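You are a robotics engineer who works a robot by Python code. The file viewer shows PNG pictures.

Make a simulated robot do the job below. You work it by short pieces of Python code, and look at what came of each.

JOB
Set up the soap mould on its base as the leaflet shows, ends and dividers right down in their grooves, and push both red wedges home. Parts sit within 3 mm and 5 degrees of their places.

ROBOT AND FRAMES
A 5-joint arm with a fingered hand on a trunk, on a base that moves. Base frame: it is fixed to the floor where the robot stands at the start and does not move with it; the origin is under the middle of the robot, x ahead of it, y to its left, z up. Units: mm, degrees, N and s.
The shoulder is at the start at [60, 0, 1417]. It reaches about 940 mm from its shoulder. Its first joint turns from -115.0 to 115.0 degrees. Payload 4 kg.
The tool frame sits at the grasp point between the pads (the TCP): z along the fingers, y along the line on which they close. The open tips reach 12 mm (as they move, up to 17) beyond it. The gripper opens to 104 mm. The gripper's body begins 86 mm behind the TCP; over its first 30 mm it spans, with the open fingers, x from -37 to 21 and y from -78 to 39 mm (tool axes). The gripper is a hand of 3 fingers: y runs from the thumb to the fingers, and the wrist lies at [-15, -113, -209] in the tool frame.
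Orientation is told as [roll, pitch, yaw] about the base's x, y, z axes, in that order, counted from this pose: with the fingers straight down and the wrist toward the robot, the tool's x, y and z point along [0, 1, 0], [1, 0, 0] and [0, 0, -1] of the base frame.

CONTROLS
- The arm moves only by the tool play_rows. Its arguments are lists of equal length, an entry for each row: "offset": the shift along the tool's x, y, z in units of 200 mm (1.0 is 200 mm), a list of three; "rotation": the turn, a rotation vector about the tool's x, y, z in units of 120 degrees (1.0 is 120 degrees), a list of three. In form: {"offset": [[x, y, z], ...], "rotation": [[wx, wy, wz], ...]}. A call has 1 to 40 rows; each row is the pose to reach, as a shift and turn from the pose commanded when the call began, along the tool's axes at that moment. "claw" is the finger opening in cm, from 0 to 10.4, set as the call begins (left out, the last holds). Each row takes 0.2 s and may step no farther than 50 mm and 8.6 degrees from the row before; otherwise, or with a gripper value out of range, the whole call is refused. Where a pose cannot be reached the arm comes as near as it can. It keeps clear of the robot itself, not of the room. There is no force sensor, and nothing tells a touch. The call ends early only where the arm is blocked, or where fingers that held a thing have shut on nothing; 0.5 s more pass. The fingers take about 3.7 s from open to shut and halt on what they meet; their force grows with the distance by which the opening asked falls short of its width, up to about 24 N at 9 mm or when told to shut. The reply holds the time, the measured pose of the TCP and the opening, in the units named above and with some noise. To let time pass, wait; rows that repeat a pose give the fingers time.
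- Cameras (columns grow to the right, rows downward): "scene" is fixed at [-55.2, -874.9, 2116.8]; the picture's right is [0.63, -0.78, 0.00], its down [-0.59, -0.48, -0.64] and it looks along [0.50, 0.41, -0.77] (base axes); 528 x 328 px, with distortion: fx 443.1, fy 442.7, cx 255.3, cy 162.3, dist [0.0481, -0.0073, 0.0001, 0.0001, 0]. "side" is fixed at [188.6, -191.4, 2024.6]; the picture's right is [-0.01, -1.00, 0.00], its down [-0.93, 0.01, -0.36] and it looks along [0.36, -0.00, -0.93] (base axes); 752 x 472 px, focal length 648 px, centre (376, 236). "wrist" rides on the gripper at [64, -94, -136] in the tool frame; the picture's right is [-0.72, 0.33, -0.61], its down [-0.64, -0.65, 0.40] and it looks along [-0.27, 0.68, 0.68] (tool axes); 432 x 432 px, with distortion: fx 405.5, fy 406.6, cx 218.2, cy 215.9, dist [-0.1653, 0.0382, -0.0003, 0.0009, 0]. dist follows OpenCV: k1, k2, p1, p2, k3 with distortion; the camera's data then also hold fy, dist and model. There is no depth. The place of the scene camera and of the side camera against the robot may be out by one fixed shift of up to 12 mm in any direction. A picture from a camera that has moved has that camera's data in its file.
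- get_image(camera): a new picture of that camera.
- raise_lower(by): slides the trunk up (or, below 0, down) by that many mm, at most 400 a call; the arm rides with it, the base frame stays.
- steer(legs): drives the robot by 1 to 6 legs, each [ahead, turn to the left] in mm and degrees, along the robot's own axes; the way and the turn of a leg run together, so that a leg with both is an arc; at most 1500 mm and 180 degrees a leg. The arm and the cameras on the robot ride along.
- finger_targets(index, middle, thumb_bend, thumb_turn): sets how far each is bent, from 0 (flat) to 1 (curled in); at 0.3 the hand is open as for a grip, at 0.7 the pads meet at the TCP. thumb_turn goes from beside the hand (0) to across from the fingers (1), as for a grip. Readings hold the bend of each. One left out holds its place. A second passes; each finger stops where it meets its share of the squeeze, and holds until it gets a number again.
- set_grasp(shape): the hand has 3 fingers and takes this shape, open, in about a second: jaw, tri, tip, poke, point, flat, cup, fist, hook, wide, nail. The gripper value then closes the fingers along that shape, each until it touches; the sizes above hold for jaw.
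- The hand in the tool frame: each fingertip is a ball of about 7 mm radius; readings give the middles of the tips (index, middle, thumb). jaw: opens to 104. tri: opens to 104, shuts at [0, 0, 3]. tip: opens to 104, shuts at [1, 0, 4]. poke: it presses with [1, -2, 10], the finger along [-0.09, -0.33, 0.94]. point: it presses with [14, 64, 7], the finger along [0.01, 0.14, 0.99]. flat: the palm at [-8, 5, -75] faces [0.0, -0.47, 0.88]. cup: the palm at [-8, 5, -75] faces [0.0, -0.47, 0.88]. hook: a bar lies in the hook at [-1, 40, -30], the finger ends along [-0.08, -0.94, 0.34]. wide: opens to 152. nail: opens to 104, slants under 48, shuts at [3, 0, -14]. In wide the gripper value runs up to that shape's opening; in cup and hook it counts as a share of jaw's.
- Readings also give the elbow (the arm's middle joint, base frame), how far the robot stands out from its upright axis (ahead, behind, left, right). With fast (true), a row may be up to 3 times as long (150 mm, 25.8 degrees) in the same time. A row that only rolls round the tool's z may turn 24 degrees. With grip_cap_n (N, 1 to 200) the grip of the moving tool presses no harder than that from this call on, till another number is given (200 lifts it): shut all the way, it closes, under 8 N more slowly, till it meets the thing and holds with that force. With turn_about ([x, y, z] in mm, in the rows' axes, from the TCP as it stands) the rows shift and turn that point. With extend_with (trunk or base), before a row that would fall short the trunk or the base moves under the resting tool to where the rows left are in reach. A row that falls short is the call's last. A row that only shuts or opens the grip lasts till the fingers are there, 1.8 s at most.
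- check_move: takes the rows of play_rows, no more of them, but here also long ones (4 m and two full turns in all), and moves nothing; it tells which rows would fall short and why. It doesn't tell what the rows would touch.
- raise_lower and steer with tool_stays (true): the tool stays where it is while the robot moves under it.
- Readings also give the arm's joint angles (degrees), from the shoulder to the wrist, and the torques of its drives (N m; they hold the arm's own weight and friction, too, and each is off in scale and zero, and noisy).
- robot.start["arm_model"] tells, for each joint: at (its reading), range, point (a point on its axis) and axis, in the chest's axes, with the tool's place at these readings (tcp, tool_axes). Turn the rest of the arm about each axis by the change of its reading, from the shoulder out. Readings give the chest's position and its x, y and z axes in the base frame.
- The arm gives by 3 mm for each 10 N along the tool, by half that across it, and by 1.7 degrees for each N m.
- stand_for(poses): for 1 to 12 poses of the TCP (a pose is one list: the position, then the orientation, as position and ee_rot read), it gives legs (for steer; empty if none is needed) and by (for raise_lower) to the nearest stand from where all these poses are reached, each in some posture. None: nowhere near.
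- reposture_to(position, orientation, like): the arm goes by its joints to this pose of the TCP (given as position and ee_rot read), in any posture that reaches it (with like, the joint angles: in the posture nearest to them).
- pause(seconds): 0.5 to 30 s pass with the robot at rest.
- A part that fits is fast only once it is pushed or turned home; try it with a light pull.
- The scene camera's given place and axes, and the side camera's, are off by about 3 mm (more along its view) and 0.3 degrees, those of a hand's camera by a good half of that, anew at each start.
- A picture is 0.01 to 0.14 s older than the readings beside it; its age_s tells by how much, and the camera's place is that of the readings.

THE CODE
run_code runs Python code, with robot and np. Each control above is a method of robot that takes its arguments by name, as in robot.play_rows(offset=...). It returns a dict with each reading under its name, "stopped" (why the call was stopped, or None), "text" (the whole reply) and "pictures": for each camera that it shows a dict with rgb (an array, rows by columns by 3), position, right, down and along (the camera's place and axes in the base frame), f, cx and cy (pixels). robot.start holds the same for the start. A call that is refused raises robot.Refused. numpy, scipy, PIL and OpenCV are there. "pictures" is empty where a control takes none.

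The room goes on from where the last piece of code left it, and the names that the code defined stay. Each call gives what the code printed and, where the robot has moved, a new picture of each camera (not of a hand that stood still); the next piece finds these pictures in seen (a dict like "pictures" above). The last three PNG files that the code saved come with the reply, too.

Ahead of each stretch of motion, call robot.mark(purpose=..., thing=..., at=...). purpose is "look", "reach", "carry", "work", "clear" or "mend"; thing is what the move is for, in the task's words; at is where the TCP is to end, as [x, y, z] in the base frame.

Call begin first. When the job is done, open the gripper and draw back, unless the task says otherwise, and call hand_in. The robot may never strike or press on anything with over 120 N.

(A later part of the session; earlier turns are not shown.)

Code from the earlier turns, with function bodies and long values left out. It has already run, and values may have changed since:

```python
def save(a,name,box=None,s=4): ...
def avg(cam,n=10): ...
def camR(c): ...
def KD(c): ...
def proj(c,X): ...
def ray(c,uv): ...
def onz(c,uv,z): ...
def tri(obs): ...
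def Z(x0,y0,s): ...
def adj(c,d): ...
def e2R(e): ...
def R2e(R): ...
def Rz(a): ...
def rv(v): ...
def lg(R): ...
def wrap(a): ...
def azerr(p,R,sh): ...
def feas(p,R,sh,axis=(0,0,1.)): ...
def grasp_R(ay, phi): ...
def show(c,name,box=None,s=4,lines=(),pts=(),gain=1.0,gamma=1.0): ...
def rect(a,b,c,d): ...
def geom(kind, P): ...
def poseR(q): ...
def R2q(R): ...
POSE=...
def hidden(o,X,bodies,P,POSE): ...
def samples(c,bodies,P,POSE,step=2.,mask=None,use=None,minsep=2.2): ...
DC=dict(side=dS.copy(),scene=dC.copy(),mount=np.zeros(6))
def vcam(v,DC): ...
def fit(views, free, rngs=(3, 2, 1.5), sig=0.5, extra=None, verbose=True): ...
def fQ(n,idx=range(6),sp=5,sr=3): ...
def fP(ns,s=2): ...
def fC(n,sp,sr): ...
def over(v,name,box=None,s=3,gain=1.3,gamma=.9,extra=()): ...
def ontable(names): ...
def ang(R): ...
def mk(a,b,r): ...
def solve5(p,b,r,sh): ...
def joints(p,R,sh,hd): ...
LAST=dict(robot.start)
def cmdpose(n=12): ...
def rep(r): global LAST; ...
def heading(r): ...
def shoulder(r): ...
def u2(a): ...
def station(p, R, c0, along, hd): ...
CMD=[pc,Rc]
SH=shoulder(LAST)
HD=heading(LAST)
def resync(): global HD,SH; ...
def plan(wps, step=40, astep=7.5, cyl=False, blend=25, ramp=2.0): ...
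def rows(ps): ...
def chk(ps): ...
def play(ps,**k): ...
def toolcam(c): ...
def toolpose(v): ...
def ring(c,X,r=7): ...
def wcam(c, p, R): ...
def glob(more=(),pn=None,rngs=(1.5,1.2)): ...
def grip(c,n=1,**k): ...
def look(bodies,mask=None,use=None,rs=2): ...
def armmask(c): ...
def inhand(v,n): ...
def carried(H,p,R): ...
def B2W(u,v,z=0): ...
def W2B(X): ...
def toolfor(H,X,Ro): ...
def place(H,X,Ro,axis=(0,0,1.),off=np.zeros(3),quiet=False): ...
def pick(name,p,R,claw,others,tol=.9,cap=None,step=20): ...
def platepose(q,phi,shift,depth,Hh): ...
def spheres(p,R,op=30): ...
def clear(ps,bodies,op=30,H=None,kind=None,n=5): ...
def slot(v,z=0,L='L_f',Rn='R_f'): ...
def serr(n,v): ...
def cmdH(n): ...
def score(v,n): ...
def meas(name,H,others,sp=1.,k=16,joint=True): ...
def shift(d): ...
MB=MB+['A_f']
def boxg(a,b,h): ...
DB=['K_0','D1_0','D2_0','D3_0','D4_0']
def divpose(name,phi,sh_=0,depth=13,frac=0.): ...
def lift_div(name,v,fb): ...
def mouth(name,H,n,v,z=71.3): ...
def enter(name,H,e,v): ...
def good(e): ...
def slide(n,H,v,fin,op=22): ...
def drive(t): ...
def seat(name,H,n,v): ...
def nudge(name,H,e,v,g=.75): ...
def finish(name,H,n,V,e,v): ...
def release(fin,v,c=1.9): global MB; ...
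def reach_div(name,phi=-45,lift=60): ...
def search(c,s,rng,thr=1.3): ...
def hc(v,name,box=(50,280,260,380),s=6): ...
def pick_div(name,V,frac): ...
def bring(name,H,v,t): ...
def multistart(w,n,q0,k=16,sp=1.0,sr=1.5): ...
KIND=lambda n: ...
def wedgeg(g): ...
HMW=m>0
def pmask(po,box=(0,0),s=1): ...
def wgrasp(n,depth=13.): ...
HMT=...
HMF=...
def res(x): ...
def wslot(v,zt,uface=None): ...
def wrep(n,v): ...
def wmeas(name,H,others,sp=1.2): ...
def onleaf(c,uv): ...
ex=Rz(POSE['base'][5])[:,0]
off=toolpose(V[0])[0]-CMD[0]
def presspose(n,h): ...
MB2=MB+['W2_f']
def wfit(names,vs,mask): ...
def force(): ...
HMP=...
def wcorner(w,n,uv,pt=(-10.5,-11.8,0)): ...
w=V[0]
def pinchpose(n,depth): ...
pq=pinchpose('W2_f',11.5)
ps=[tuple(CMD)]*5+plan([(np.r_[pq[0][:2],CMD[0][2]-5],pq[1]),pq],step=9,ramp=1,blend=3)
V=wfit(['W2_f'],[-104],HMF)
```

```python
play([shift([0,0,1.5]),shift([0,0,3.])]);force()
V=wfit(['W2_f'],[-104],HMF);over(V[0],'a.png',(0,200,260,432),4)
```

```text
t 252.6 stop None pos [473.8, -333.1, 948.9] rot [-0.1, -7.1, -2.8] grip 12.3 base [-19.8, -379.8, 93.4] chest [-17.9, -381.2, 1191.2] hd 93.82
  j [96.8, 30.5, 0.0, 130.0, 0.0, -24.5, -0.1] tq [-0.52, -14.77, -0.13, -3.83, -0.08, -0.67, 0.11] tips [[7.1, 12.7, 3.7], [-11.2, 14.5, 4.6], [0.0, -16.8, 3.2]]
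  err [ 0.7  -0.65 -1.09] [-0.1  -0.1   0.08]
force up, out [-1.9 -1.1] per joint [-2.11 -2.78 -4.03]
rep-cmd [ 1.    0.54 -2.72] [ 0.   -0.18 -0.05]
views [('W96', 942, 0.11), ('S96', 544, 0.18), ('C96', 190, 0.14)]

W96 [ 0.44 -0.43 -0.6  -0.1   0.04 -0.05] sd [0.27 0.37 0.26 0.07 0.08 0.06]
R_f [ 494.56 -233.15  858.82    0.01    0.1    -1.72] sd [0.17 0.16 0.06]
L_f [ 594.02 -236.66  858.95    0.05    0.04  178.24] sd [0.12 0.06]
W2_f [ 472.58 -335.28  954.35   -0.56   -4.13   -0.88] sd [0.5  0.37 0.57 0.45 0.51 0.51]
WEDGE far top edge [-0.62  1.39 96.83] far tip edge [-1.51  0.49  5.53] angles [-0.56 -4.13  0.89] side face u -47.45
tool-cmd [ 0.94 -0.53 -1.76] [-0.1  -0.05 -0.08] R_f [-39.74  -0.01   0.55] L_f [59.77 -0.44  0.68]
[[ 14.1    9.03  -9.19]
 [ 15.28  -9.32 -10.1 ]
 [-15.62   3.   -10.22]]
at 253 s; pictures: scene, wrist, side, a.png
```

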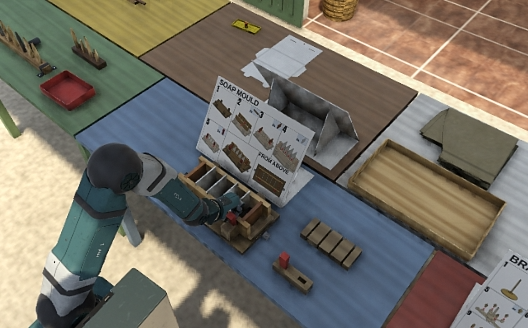

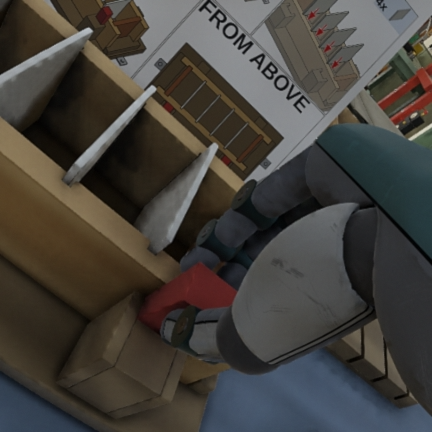

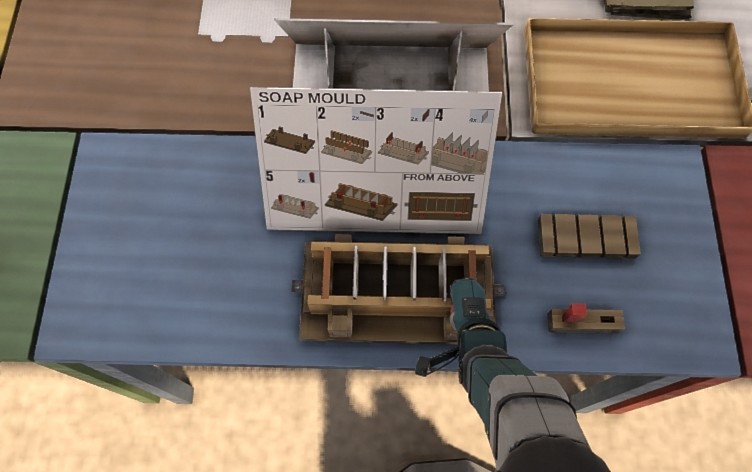

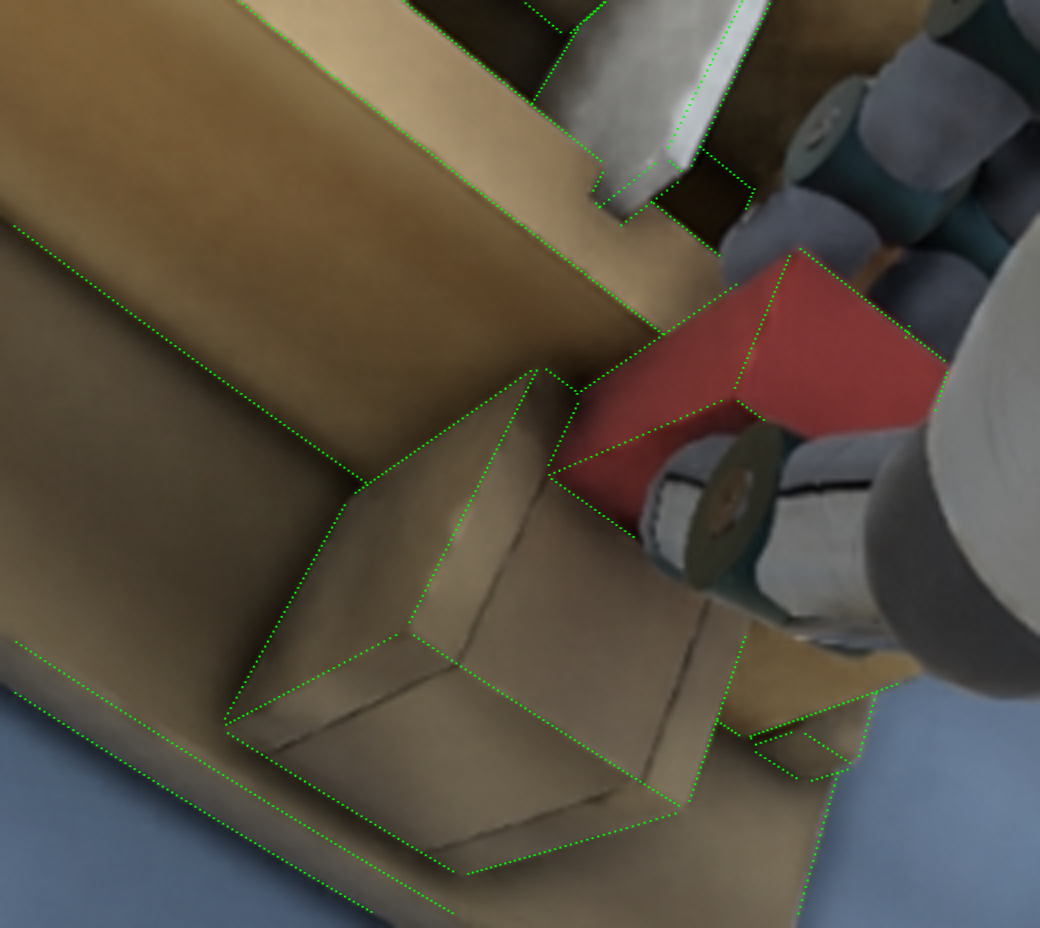

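```python
robot.mark(purpose='work',thing='seat the first red wedge again',at=list(CMD[0]+[0,0,-6]))
ps=[shift([-z*.04,0,z]) for z in (4,12,21,27,30,27,20,12,5,0,-3.5,-6.5)]
play(ps);force()
POSE['W2_f'][2]-=3.2
V=wfit(['W2_f'],[-104],HMF);over(V[0],'a.png',(0,200,260,432),4)
```

```text
t 255.4 stop None pos [475.1, -332.1, 945.6] rot [-0.1, -7.3, -2.8] grip 12.3 base [-19.8, -379.8, 93.4] chest [-17.6, -381.3, 1191.2] hd 93.81
  j [96.8, 31.0, 0.0, 130.1, 0.0, -25.4, -0.1] tq [-1.32, -12.13, -0.11, -1.05, -0.06, 0.24, 0.07] tips [[7.6, 13.7, 3.1], [-11.2, 14.5, 4.6], [0.6, -15.6, 2.3]]
  err [1.74 0.35 2.11] [-0.11 -0.3   0.08]
force up, out [1.57 1.64] per joint [3.19 6.81 2.5 ]
rep-cmd [0.64 0.24 0.78] [ 0.1  -0.42 -0.05]
views [('W97', 946, 0.11), ('S97', 559, 0.17), ('C97', 185, 0.11)]

W97 [-0.1   0.02  0.61 -0.18 -0.12 -0.12] sd [0.28 0.37 0.27 0.07 0.08 0.06]
R_f [ 494.59 -233.15  858.82    0.01    0.03   -1.72] sd [0.17 0.17 0.06]
L_f [ 594.04 -236.66  858.95    0.05    0.04  178.24] sd [0.12 0.06]
W2_f [ 472.53 -335.23  952.63   -0.53   -4.26   -0.87] sd [0.53 0.35 0.58 0.47 0.54 0.52]
WEDGE far top edge [-0.63  1.44 95.13] far tip edge [-1.32  0.58  3.83] angles [-0.53 -4.26  0.91] side face u -47.50
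tool-cmd [ 0.77 -0.42  1.79] [-0.14 -0.33 -0.14] R_f [-39.72  -0.01   0.55] L_f [59.8  -0.44  0.68]
[[ 15.14   9.53  -9.75]
 [ 15.31  -9.28 -11.28]
 [-14.41   3.64 -10.54]]
at 255 s; pictures: scene, wrist, side, a.png
```

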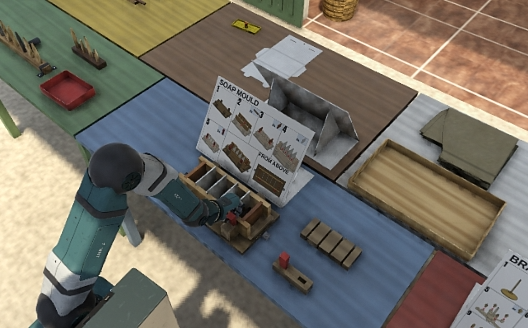

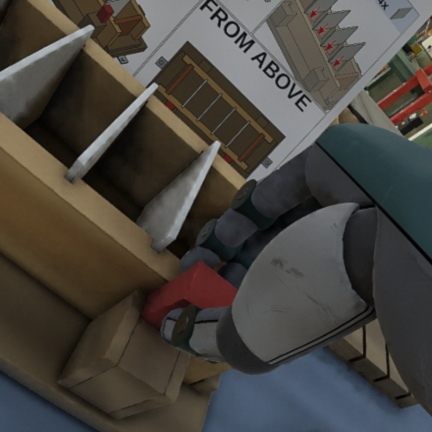

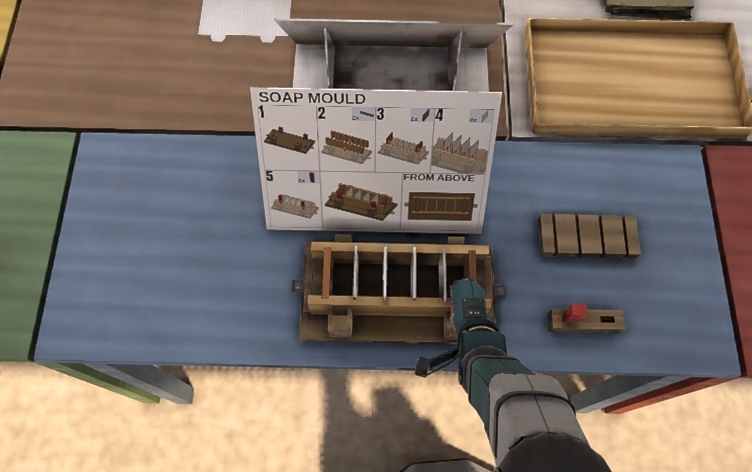

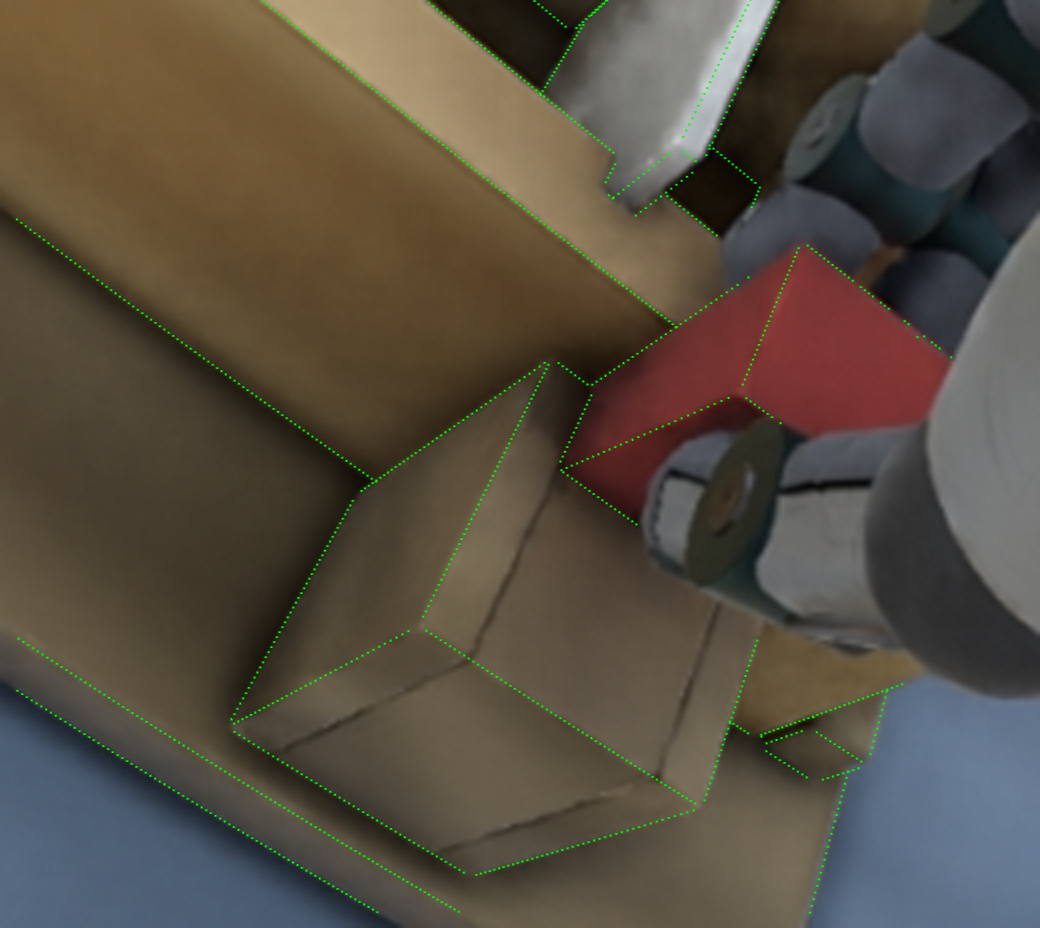

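```python
def wgrasp(n,depth=13.):
    q=POSE[n];Ro=Rz(q[5]);R=rv(Ro[:,1]*(q[4]-2.))@grasp_R(q[5],0)
    return q[:3]-poseR(q)[:,2]*depth-R@np.array([-2.1,-1.6,3.5]),R
pG,RG=wgrasp('W1_0')
t,d=station(pG,RG,LAST['chest position'],HD,HD);print('drive',t,'dist',d)
dv=np.r_[t*u2(HD),0];pA=pG-dv;pA[2]=982;print(pA-CMD[0])
robot.mark(purpose='clear',thing='first red wedge',at=list(pA))
ps=[shift([0,0,.7]),shift([0,0,1.5]),shift([0,0,2])]+plan([shift([-1,0,26]),(pA,RG)],step=12,ramp=1,blend=5)
print(np.array([p for p,R in ps])-CMD[0])
if clear(ps[3:],MB2,33)>2 and clear([(pA+dv*s,RG) for s in np.linspace(0,1,20)],MB2+['W1_0'],33)>10:
    play(ps,claw=3.4)
    V=wfit(['W2_f'],[-104],HMW);over(V[0],'b.png',(0,200,260,432),4)
    robot.mark(purpose='reach',thing='second red wedge',at=list(pG))
    drive(t+1)
    WB=['W1_0','J_0']
    V=look(WB+DB+MB2,mask=HMW);fit(V[:1],fC(V[0]['id'],1.5,.12));pp,RR=toolpose(V[0]);print('tool-cmd',pp-CMD[0],lg(RR@CMD[1].T))
    print(station(pG,RG,LAST['chest position'],HD,HD))
    over(V[0],'a.png',s=2)
```

```text
drive -218.35802612461217 dist 362.3963445527231
[-11.57  10.11  38.51]
[[  0.     0.     0.7 ]
 [  0.     0.     1.5 ]
 [  0.     0.     2.  ]
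 [ -0.22   0.     5.6 ]
 [ -0.65   0.    16.8 ]
 [ -2.36   1.3   27.55]
 [ -8.49   7.17  34.87]
 [-11.57  10.11  38.51]]
[('W2_f', (4.6, 'thumb', 1)), ('D4_f', (7.0, 'index', 0)), ('R_f', (11.8, 'index', 0)), ('A_f', (16.4, 'middle', 0)), ('base', (21.7, 'thumb', 0))]
[('W2_f', (17.6, 'middle', 1)), ('D4_f', (29.6, 'index', 0)), ('W1_0', (33.6, 'thumb', 19)), ('R_f', (42.6, 'index', 0)), ('A_f', (43.4, 'middle', 2))]
t 258.2 stop None pos [462.3, -321.7, 980.4] rot [-0.2, -2.4, -1.7] grip 32.2 base [-19.8, -379.8, 93.4] chest [-17.8, -381.2, 1191.2] hd 93.82
  j [95.8, 23.6, 0.0, 129.8, 0.0, -12.7, -0.3] tq [-0.5, -13.88, -0.22, -5.1, -0.13, -0.62, 0.13] tips [[5.1, 24.3, 3.5], [-10.9, 25.0, 3.7], [-0.1, -24.7, 3.3]]
  err [ 0.51  0.64 -1.6 ] [-0.21 -0.39  0.06]
rep-cmd [-1.47 -0.6  -2.41] [-0.   -0.43 -0.01]
views [('W98', 950, 0.14), ('S98', 557, 0.17), ('C98', 185, 0.14)]

W98 [ 0.07 -0.24 -0.3  -0.16 -0.08 -0.02] sd [0.41 0.47 0.32 0.08 0.1  0.06]
R_f [ 494.58 -233.15  858.82    0.01    0.09   -1.74] sd [0.17 0.16 0.07]
L_f [ 594.06 -236.66  858.95    0.05    0.04  178.23] sd [0.12 0.06]
W2_f [ 472.65 -335.7   950.85   -0.26   -4.23   -1.27] sd [0.45 0.32 0.65 0.53 0.58 0.59]
WEDGE far top edge [-0.51  0.9  93.35] far tip edge [-1.26  0.48  2.05] angles [-0.26 -4.23  0.51] side face u -47.48
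tool-cmd [-0.   -0.97 -0.8 ] [-0.17 -0.3  -0.02] R_f [-39.72  -0.01   0.55] L_f [59.81 -0.44  0.68]
[[ 15.35  16.88  26.83]
 [ 15.9    0.88  26.59]
 [-33.66  12.11  28.67]]
t 260.1 stop None pos [475.2, -538.9, 981.3] rot [0.0, -2.0, -1.9] grip 32.2 base [-2.0, -596.5, 93.8] chest [-4.9, -597.9, 1190.5] hd 93.79
  j [95.7, 23.6, 0.0, 129.7, 0.0, -12.2, -0.1] tq [-1.08, -13.96, 0.02, -4.47, -0.1, -0.69, 0.09] tips [[5.1, 24.3, 3.5], [-10.9, 25.0, 3.7], [-0.1, -24.7, 3.3]]
cmd [ 475.71 -538.7   981.47] [-1.96 51.01 -0.12] azerr 0.14
rep-cmd [-1.24 -0.68 -0.61] [ 0.24 -0.15 -0.01]
views [('W99', 722, 0.32)]

W99 [ 0.79 -0.62 -0.91  0.05  0.02 -0.09] sd [0.22 0.32 0.25 0.06 0.06 0.04]
tool-cmd [ 0.2  -0.73 -1.31] [ 0.17 -0.06 -0.1 ]
(np.float64(-1.222165080572695), np.float64(364.113215215168))
at 260 s; pictures: scene, wrist, side, b.png, a.png
```

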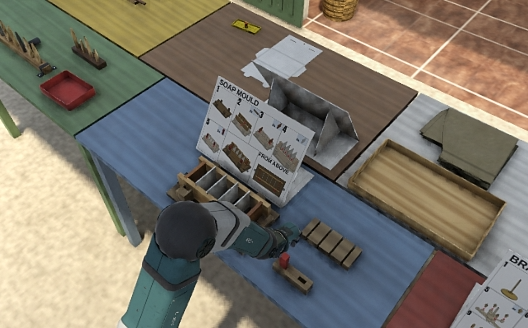

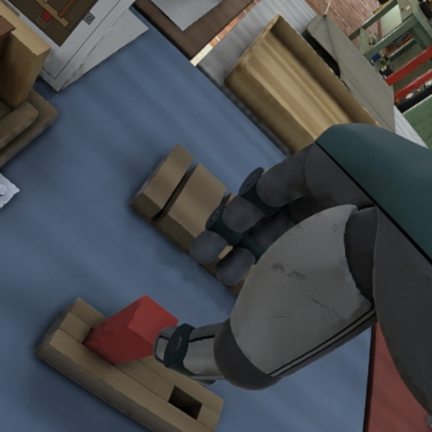

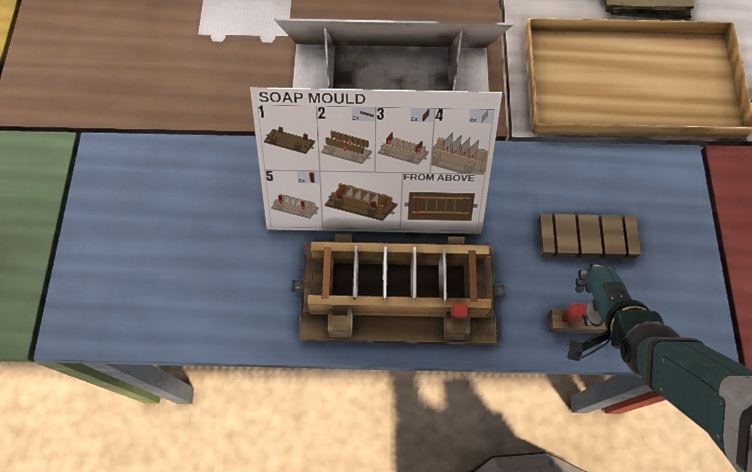

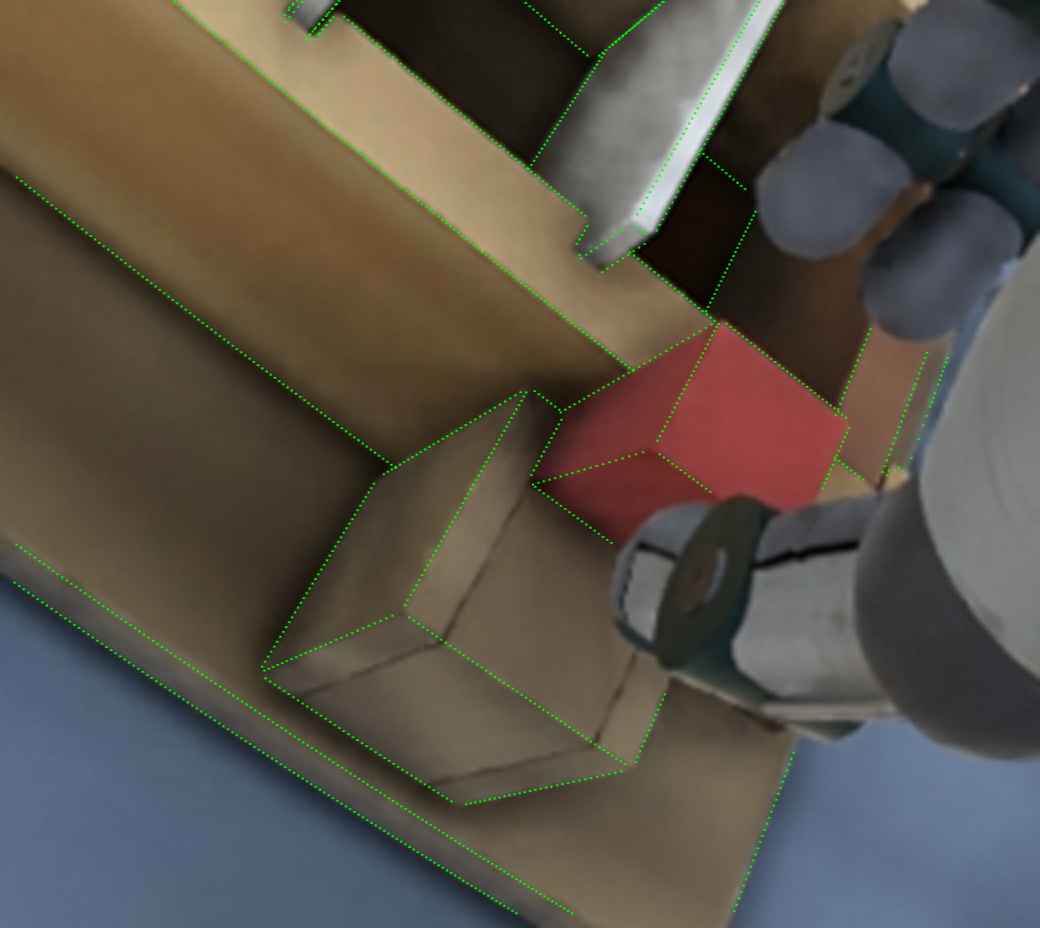

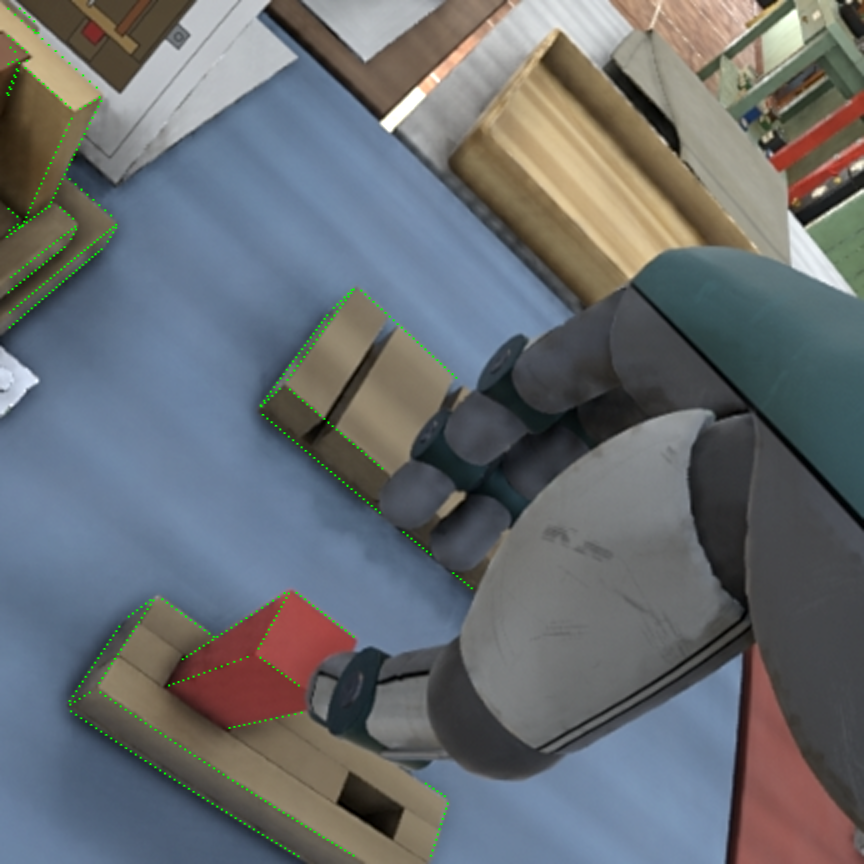

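```python
off=pp-CMD[0]+[0,.4,0]
RG2,tt=feas(pG-off,RG,SH);print(tt)
ps=plan([(pG-off+[0,0,22],RG2),(pG-off,RG2)],step=14,ramp=2,blend=6)
if chk(ps) and clear(ps,WB,33)>2:
    play(ps)
    V=look(WB+DB+MB2,mask=HMW);w=V[0]
    fit([w],fC(w['id'],1.5,.12));pp,RR=toolpose(w);print('tool-cmd',pp-CMD[0],lg(RR@CMD[1].T))
    H=inhand(w,'W1_0');ft=(np.array([[6,13,4.3],[-11.3,13,4.5],[0,-16.5,2.7]])-H[0])@H[1];print(ft)
    if abs(ft[0,1]+ft[1,1]+1)<2 and abs(ft[0,0]+ft[2,0])<3:
        grip(0,2,grip_cap_n=7)
        H,n,V=wmeas('W1',H,['J_0']+DB+MB2);print((np.array(LAST['fingertips'])-H[0])@H[1])
    over(V[0],'a.png',(40,190,300,410),4)
```

```text
-0.10578137974917062
6 rows; joints min [ 95.66  24.35 128.66 -19.89  -0.11 363.81] max [ 95.79  32.23 129.52 -12.86  -0.   368.25]
every row is in reach
[('W1_0', (3.6, 'thumb', 3)), ('J_0', (44.3, 'thumb', 5)), ('table', (76.8, 'thumb', 5)), ('leaflet', (212.6, 'index', 5))]
t 261.7 stop None pos [476.4, -538.5, 930.2] rot [-0.1, -2.0, -1.9] grip 32.2 base [-2.0, -596.4, 93.8] chest [-4.3, -596.8, 1190.3] hd 93.78
  j [95.7, 32.1, 0.0, 128.7, 0.0, -19.8, -0.1] tq [-0.92, -15.63, -0.2, -4.01, -0.05, -0.64, 0.09] tips [[5.1, 24.3, 3.5], [-10.9, 25.0, 3.7], [-0.1, -24.7, 3.3]]
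  err [0.28 1.39 0.58] [-0.1   0.01  0.1 ]
rep-cmd [-1.07  1.15 -0.83] [0.1 0.  0.1]
views [('W100', 756, 0.36)]

W100 [ 1.04  0.61 -0.5   0.07 -0.03 -0.03] sd [0.18 0.27 0.24 0.06 0.05 0.04]
tool-cmd [ 0.61  1.5  -1.  ] [ 0.12 -0.03  0.02]
[[ 14.98   9.93 -13.03]
 [ 14.96  -7.37 -13.14]
 [-14.57   3.98 -12.44]]
at 262 s; pictures: scene, wrist, side, a.png
```

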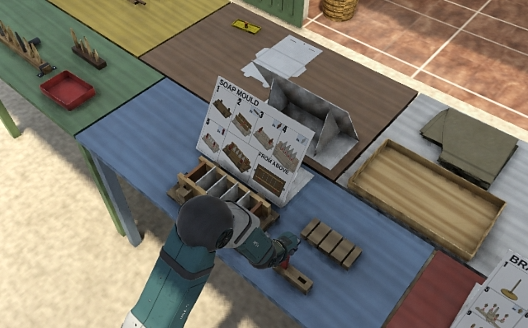

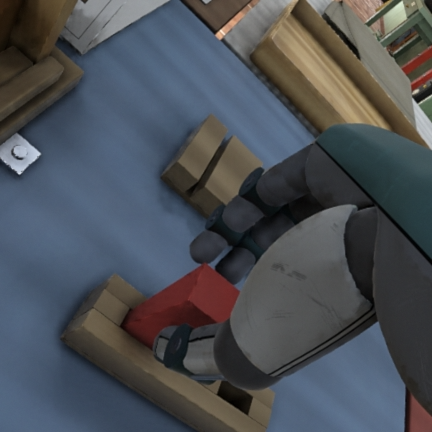

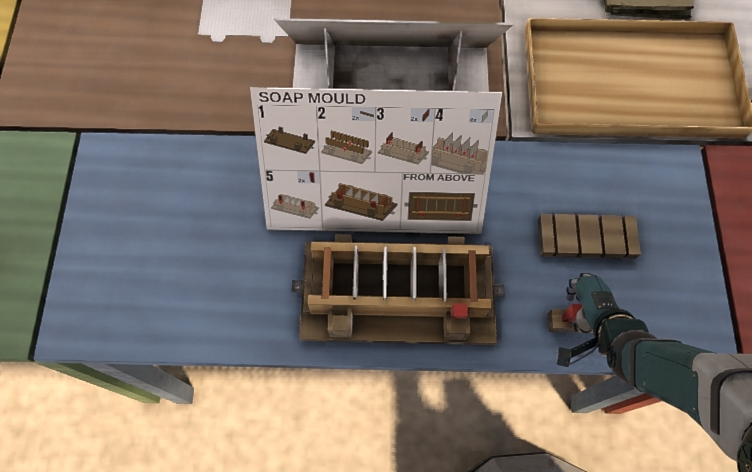

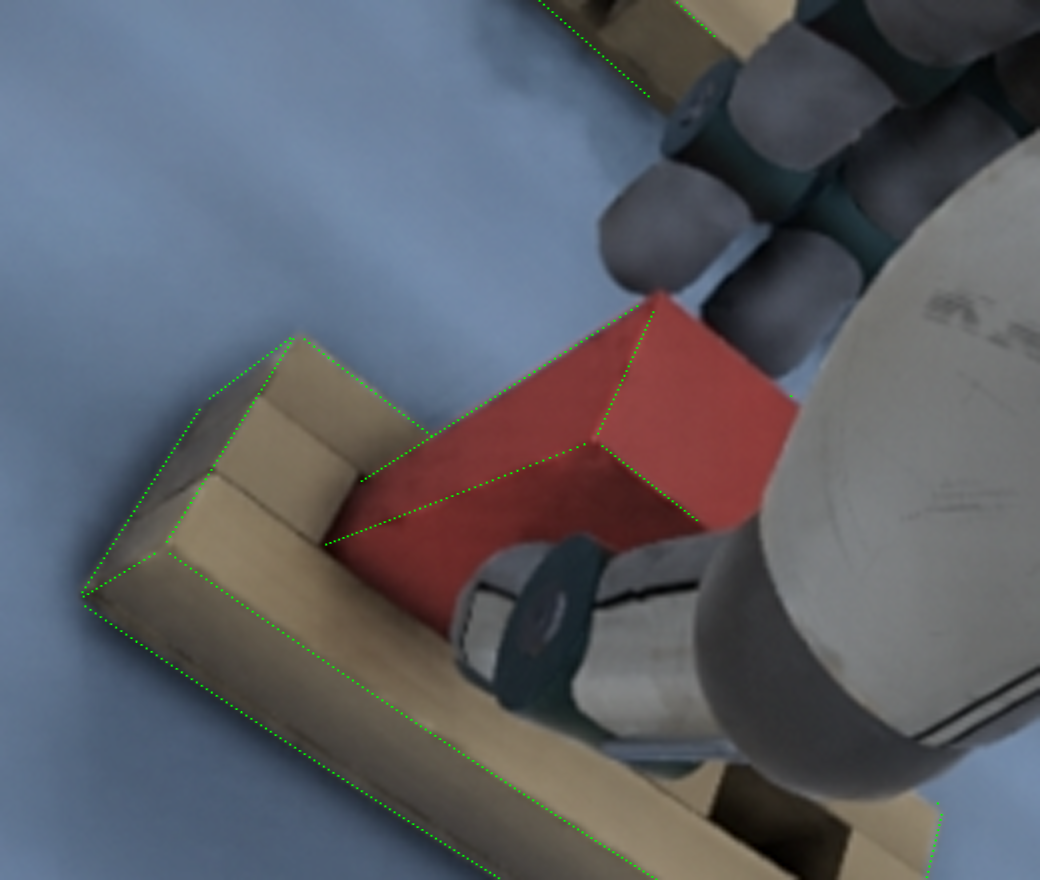

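```python
play([shift([0,-1.9,-.2])])
V=look(WB+DB+MB2,mask=HMW);w=V[0]
fit([w],fC(w['id'],1.5,.12));pp,RR=toolpose(w);print('tool-cmd',pp-CMD[0],lg(RR@CMD[1].T))
H=inhand(w,'W1_0');ft=(np.array([[6,13,4.3],[-11.3,13,4.5],[0,-16.5,2.7]])-H[0])@H[1];print(ft)
if abs(ft[0,1]+ft[1,1]+1)<2 and abs(ft[0,0]+ft[2,0])<3:
    grip(0,2,grip_cap_n=7)
    H,n,V=wmeas('W1',H,['J_0']+DB+MB2);print((np.array(LAST['fingertips'])-H[0])@H[1])
over(V[0],'a.png',(40,190,300,410),4)
```

```text
t 262.2 stop None pos [476.6, -540.2, 930.1] rot [0.1, -2.0, -2.4] grip 32.2 base [-2.0, -596.4, 93.8] chest [-4.5, -596.8, 1190.3] hd 93.78
  j [96.0, 32.1, 0.0, 128.9, 0.0, -20.1, 0.1] tq [0.03, -15.17, 0.12, -3.58, -0.12, -0.6, 0.04] tips [[5.1, 24.3, 3.5], [-10.9, 25.0, 3.7], [-0.1, -24.7, 3.3]]
  err [0.48 1.59 0.68] [ 0.1   0.   -0.17]
rep-cmd [-2.03 -1.33 -1.43] [ 0.21 -0.12 -0.  ]
views [('W101', 739, 0.36)]

W101 [ 0.69  1.62 -0.92  0.14 -0.03 -0.14] sd [0.18 0.28 0.24 0.06 0.05 0.04]
tool-cmd [-0.27  1.3  -1.76] [ 0.24 -0.09 -0.14]
[[ 14.22   7.71 -13.95]
 [ 14.08  -9.59 -14.1 ]
 [-15.37   1.95 -13.41]]
t 263.7 stop None pos [476.8, -540.5, 930.5] rot [0.0, -2.0, -2.4] grip 14.4 base [-2.0, -596.4, 93.8] chest [-4.4, -596.8, 1190.3] hd 93.78
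  j [96.0, 32.1, 0.0, 128.9, 0.0, -20.0, 0.0] tq [-0.32, -15.16, -0.26, -4.19, -0.12, -0.67, 0.06] tips [[6.8, 14.3, 3.6], [-11.0, 14.2, 4.9], [-0.4, -16.2, 3.4]]
  err [0.68 1.29 1.08] [ 0.    0.01 -0.18]
rep-cmd [-1.83 -1.63 -1.13] [ 0.18 -0.12 -0.  ]
views [('W102', 659, 0.35)]

W102 [ 0.36  1.31 -0.81  0.13 -0.08 -0.12] sd [0.29 0.35 0.33 0.07 0.08 0.05]
views [('W102', 100, 0.17), ('S102', 8, 0.11), ('C102', 0, None)]

W1_102 [ 474.26 -542.69  937.71    0.81   -0.38   -2.55] sd [0.37 0.24 0.47 0.41 0.47 0.58]
in-hand change [ 0.15 -0.41  0.39] [-0.33  0.38  0.68] | tool-cmd [-0.38  0.8  -1.4 ] [ 0.22 -0.14 -0.12]
[[ 15.72   8.44 -12.95]
 [ 15.72  -9.37 -14.07]
 [-14.75   1.12 -13.61]]
at 264 s; pictures: scene, wrist, side, a.png
```

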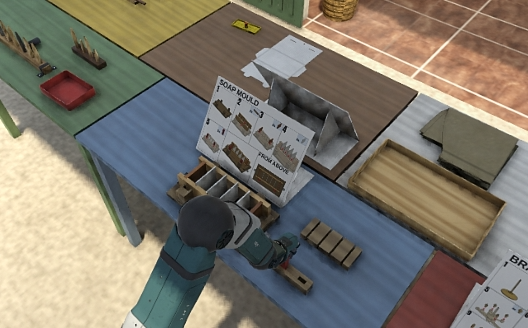

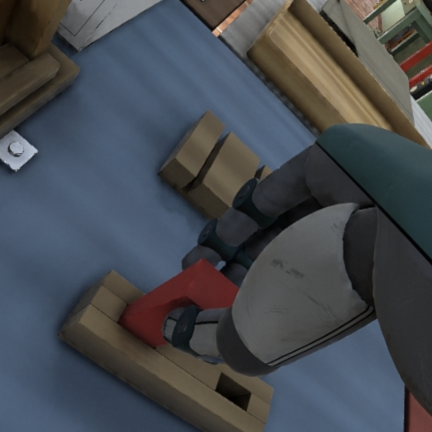

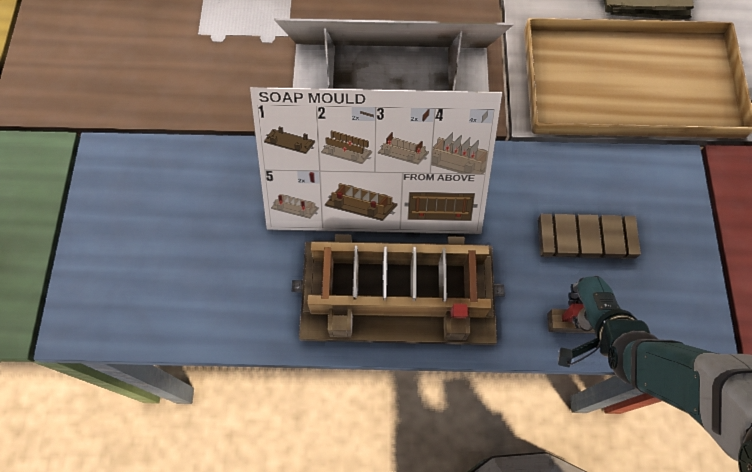

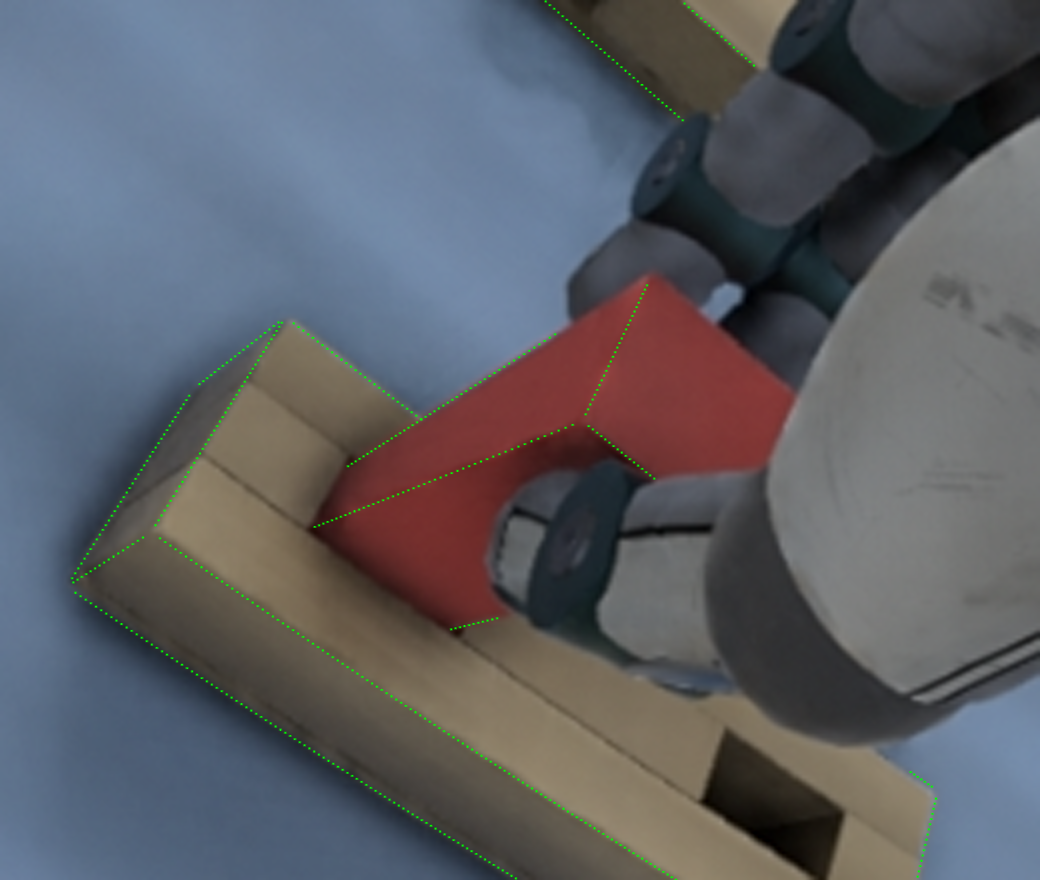

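```python
X,Ro=wslot(104,96)
pP,RP=toolfor(H,X,Ro);t,d=station(pP,RP,LAST['chest position'],HD,HD);print(np.array(ang(RP)),'drive',t,d)
dv=np.r_[t*u2(HD),0];pA=pP-dv;pA[2]=1057;print(pA-CMD[0])
robot.mark(purpose='carry',thing='second red wedge',at=list(pP))
ps=plan([shift([0,0,55]),(pA,RP)],step=20,ramp=4,blend=15)
if chk(ps):
    play(ps)
    H,n,V=wmeas('W1',H,['J_0']+DB+MB2);over(V[0],'b.png',(40,190,300,410),4)
    pP,RP=toolfor(H,X,Ro);t,d=station(pP,RP,LAST['chest position'],HD,HD);print(np.array(ang(RP)),'drive',t,d)
    dv=np.r_[t*u2(HD),0]
    if abs(t-410)<35 and clear([(CMD[0]+dv*s,CMD[1]) for s in np.linspace(0,1,50)],MB2+DB,16,H,'wedge')>10:
        drive(t-6)
        H,n,V=wmeas('W1',H,MB2);wrep(n,104);over(V[0],'a.png',s=2)
        pP,RP=toolfor(H,X,Ro);print(station(pP,RP,LAST['chest position'],HD,HD))
```

```text
[-2.25 46.55 -0.87] drive 416.57135300331333 381.2468556364383
[ 33.06  -0.93 127.58]
11 rows; joints min [ 95.92  16.26 125.06 -19.38  -0.87 364.44] max [ 96.02  31.61 129.4   -4.77  -0.   386.7 ]
every row is in reach
t 266.5 stop None pos [509.7, -542.9, 1057.7] rot [-0.4, -6.3, -1.5] grip 15.1 base [-2.0, -596.4, 93.8] chest [-4.5, -596.8, 1190.3] hd 93.78
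  j [95.9, 16.1, 0.0, 125.1, 0.0, -4.5, -0.7] tq [-0.14, -13.56, -0.64, -6.27, -0.11, -0.72, 0.06] tips [[6.8, 14.3, 3.6], [-11.0, 14.2, 4.9], [-0.4, -16.2, 3.4]]
  err [ 0.52 -0.17  0.7 ] [ 0.2   0.14 -0.05]
rep-cmd [0.36 1.38 0.58] [ 0.22  0.11 -0.12]
views [('W103', 216, 0.24)]

W103 [-0.21  0.03 -0.83  0.02  0.04 -0.01] sd [0.51 0.7  0.72 0.1  0.1  0.09]
views [('W103', 168, 0.16), ('S103', 15, 0.11), ('C103', 5, 0.17)]

W1_103 [ 506.62 -543.33 1065.87   -0.63   -4.87   -2.1 ] sd [0.36 0.23 0.39 0.16 0.14 0.5 ]
in-hand change [ 0.1  -0.05 -0.17] [-0.26 -0.8   0.34] | tool-cmd [-0.32  0.88 -0.87] [ 0.14  0.09 -0.07]
[-1.02 46.81  0.24] drive 404.7358061179734 381.2559371689699
[('W2_f', (27.8, 'part', 28)), ('D4_f', (33.4, 'part', 27)), ('D2_f', (33.8, 'part', 39)), ('D3_f', (34.1, 'part', 33)), ('D1_f', (34.4, 'part', 46))]
t 269.4 stop None pos [484.9, -150.3, 1058.0] rot [-0.5, -6.3, -2.2] grip 14.6 base [-30.0, -199.1, 92.9] chest [-28.3, -200.3, 1190.7] hd 93.20
  j [96.0, 16.1, 0.0, 125.1, 0.0, -4.5, -0.7] tq [-0.53, -13.05, -0.12, -6.41, -0.06, -0.74, 0.12] tips [[6.8, 14.3, 3.6], [-10.9, 14.0, 5.0], [-0.4, -16.2, 3.4]]
cmd [ 484.91 -150.55 1057.27] [-2.81 46.73 -0.72] azerr 0.08
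rep-cmd [-0.9   0.57 -1.75] [ 0.1  -0.11  0.02]
views [('W104', 1104, 0.2)]

W104 [ 0.41 -0.16  0.09 -0.1   0.03 -0.11] sd [0.27 0.25 0.26 0.04 0.06 0.03]
views [('W104', 152, 0.19), ('S104', 0, None), ('C104', 16, 0.11)]

W1_104 [ 482.65 -152.3  1066.38    0.53   -3.96   -2.7 ] sd [0.34 0.24 0.37 0.17 0.15 0.54]
in-hand change [-0.14  0.11 -0.04] [ 0.84  1.27 -0.17] | tool-cmd [-0.1  -0.17 -0.68] [-0.05 -0.03 -0.1 ]
WEDGE far top edge [  3.94 -23.74 208.83] far tip edge [  2.77 -22.88 117.53] angles [ 0.53 -3.96 -0.93] side face u -47.62
(np.float64(22.671140915996048), np.float64(376.4950027688406))
at 269 s; pictures: scene, wrist, side, b.png, a.png
```

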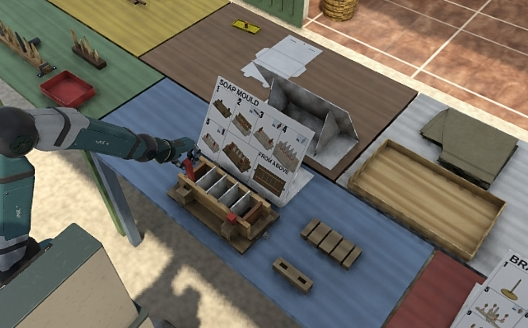

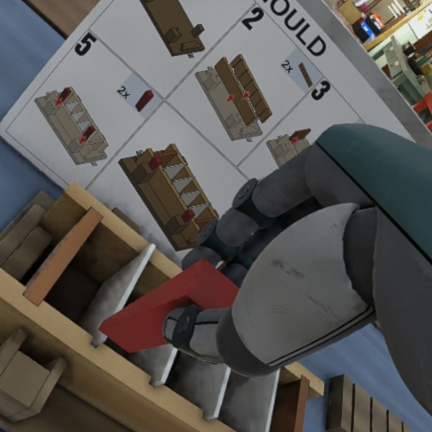

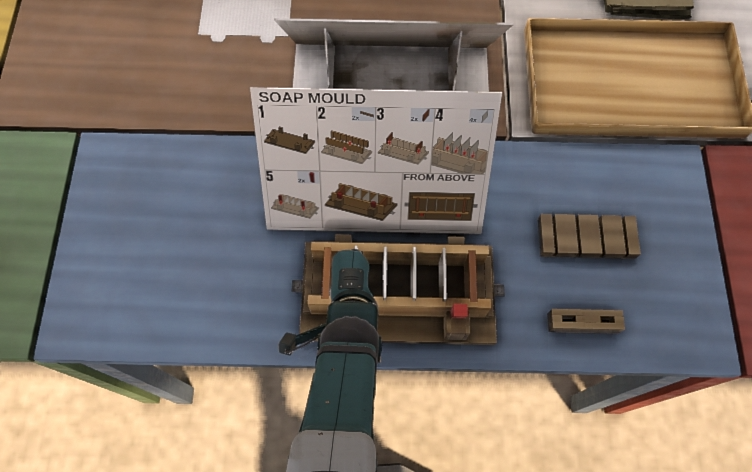

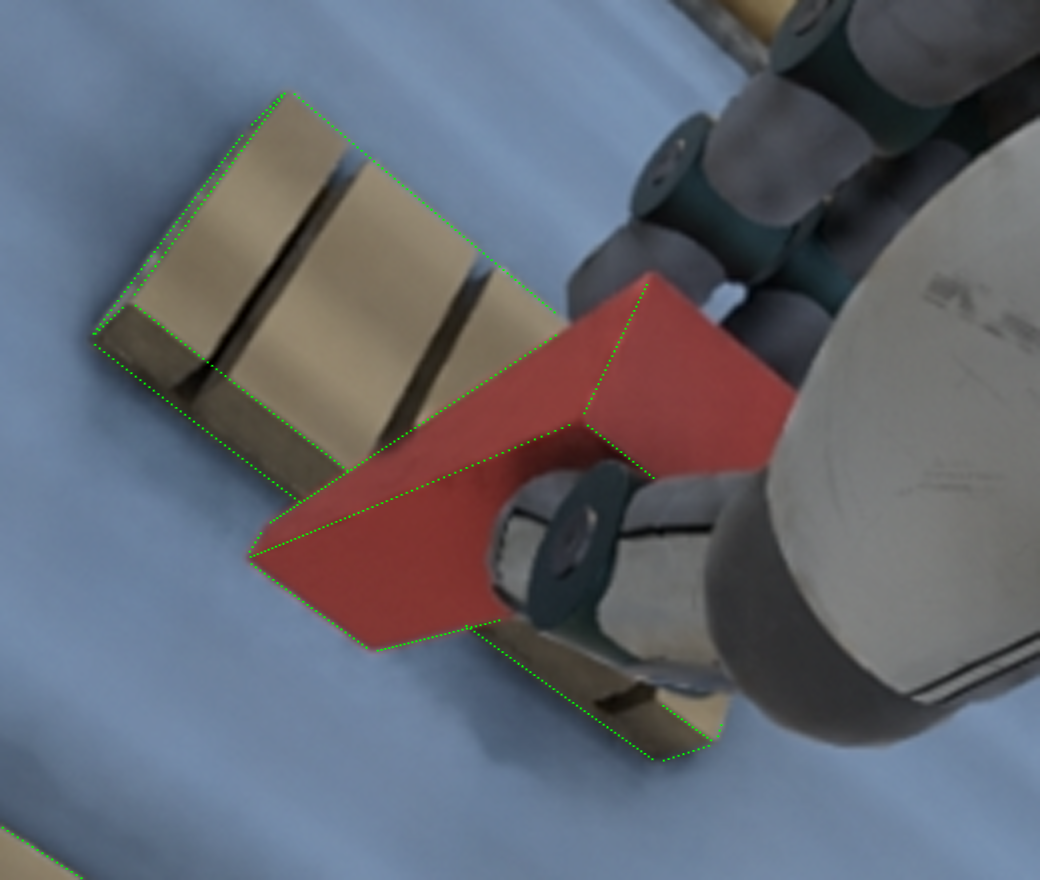

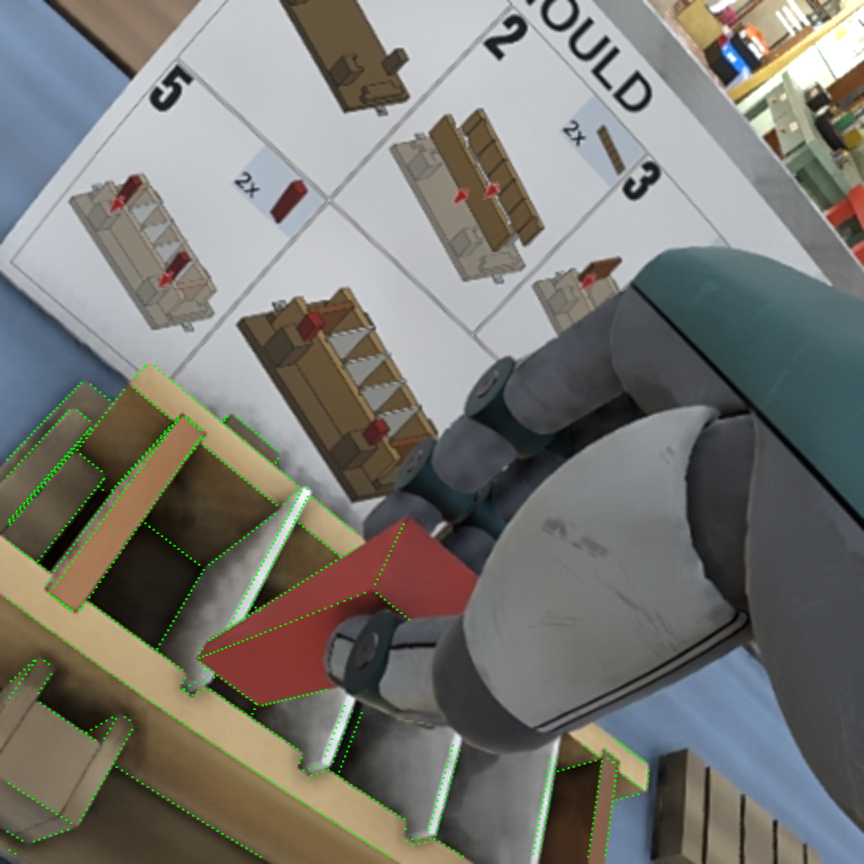

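```python
off=np.array([0,0.1,-.9])
X,Ro=wslot(104,91+58)
wp=[place(H,X-ex*4.7+[0,0,22],Ro,off=off),place(H,X-ex*4.7,Ro,off=off)]
ps=plan(wp,step=14,astep=2,ramp=3,blend=8)
if clear(ps,MB2,16,H,'wedge')>2:
    play(ps);H,n,V=wmeas('W1',H,MB2);T,B_=wrep(n,104);over(V[0],'a.png',(0,200,260,432),4)
```

```text
residual turn 2.54
residual turn 2.54
[('R_f', (4.2, 'part', 7)), ('base', (4.3, 'part', 7)), ('D1_f', (16.0, 'part', 3)), ('B_f', (16.5, 'part', 7)), ('D2_f', (54.7, 'part', 0))]
t 271.3 stop None pos [477.8, -126.0, 997.9] rot [-1.0, -6.9, 1.3] grip 14.0 base [-30.0, -199.1, 92.9] chest [-28.1, -200.0, 1190.7] hd 93.20
  j [93.3, 23.6, 0.0, 128.0, 0.0, -15.5, -1.6] tq [-0.55, -14.37, 0.27, -4.77, -0.11, -0.81, 0.12] tips [[6.8, 14.3, 3.6], [-10.9, 14.1, 4.1], [-0.4, -16.2, 3.4]]
  err [ 0.86  0.96 -0.5 ] [0.08 0.14 0.14]
rep-cmd [-0.61  0.85 -1.54] [0.05 0.12 0.06]
views [('W105', 1167, 0.23)]

W105 [ 0.77  0.49 -0.06 -0.09  0.05 -0.09] sd [0.21 0.18 0.21 0.03 0.05 0.03]
views [('W105', 172, 0.19), ('S105', 0, None), ('C105', 9, 0.12)]

W1_105 [ 474.66 -128.17 1007.07   -0.04   -5.31    1.13] sd [0.37 0.23 0.39 0.17 0.17 0.57]
in-hand change [-0.25 -0.31  0.11] [-0.72  0.07 -0.41] | tool-cmd [ 0.16  0.65 -0.96] [-0.06  0.11 -0.06]
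WEDGE far top edge [ -4.84   0.83 149.77] far tip edge [-3.87  0.81 58.47] angles [-0.04 -5.31  2.9 ] side face u -47.62
at 271 s; pictures: scene, wrist, side, a.png
```

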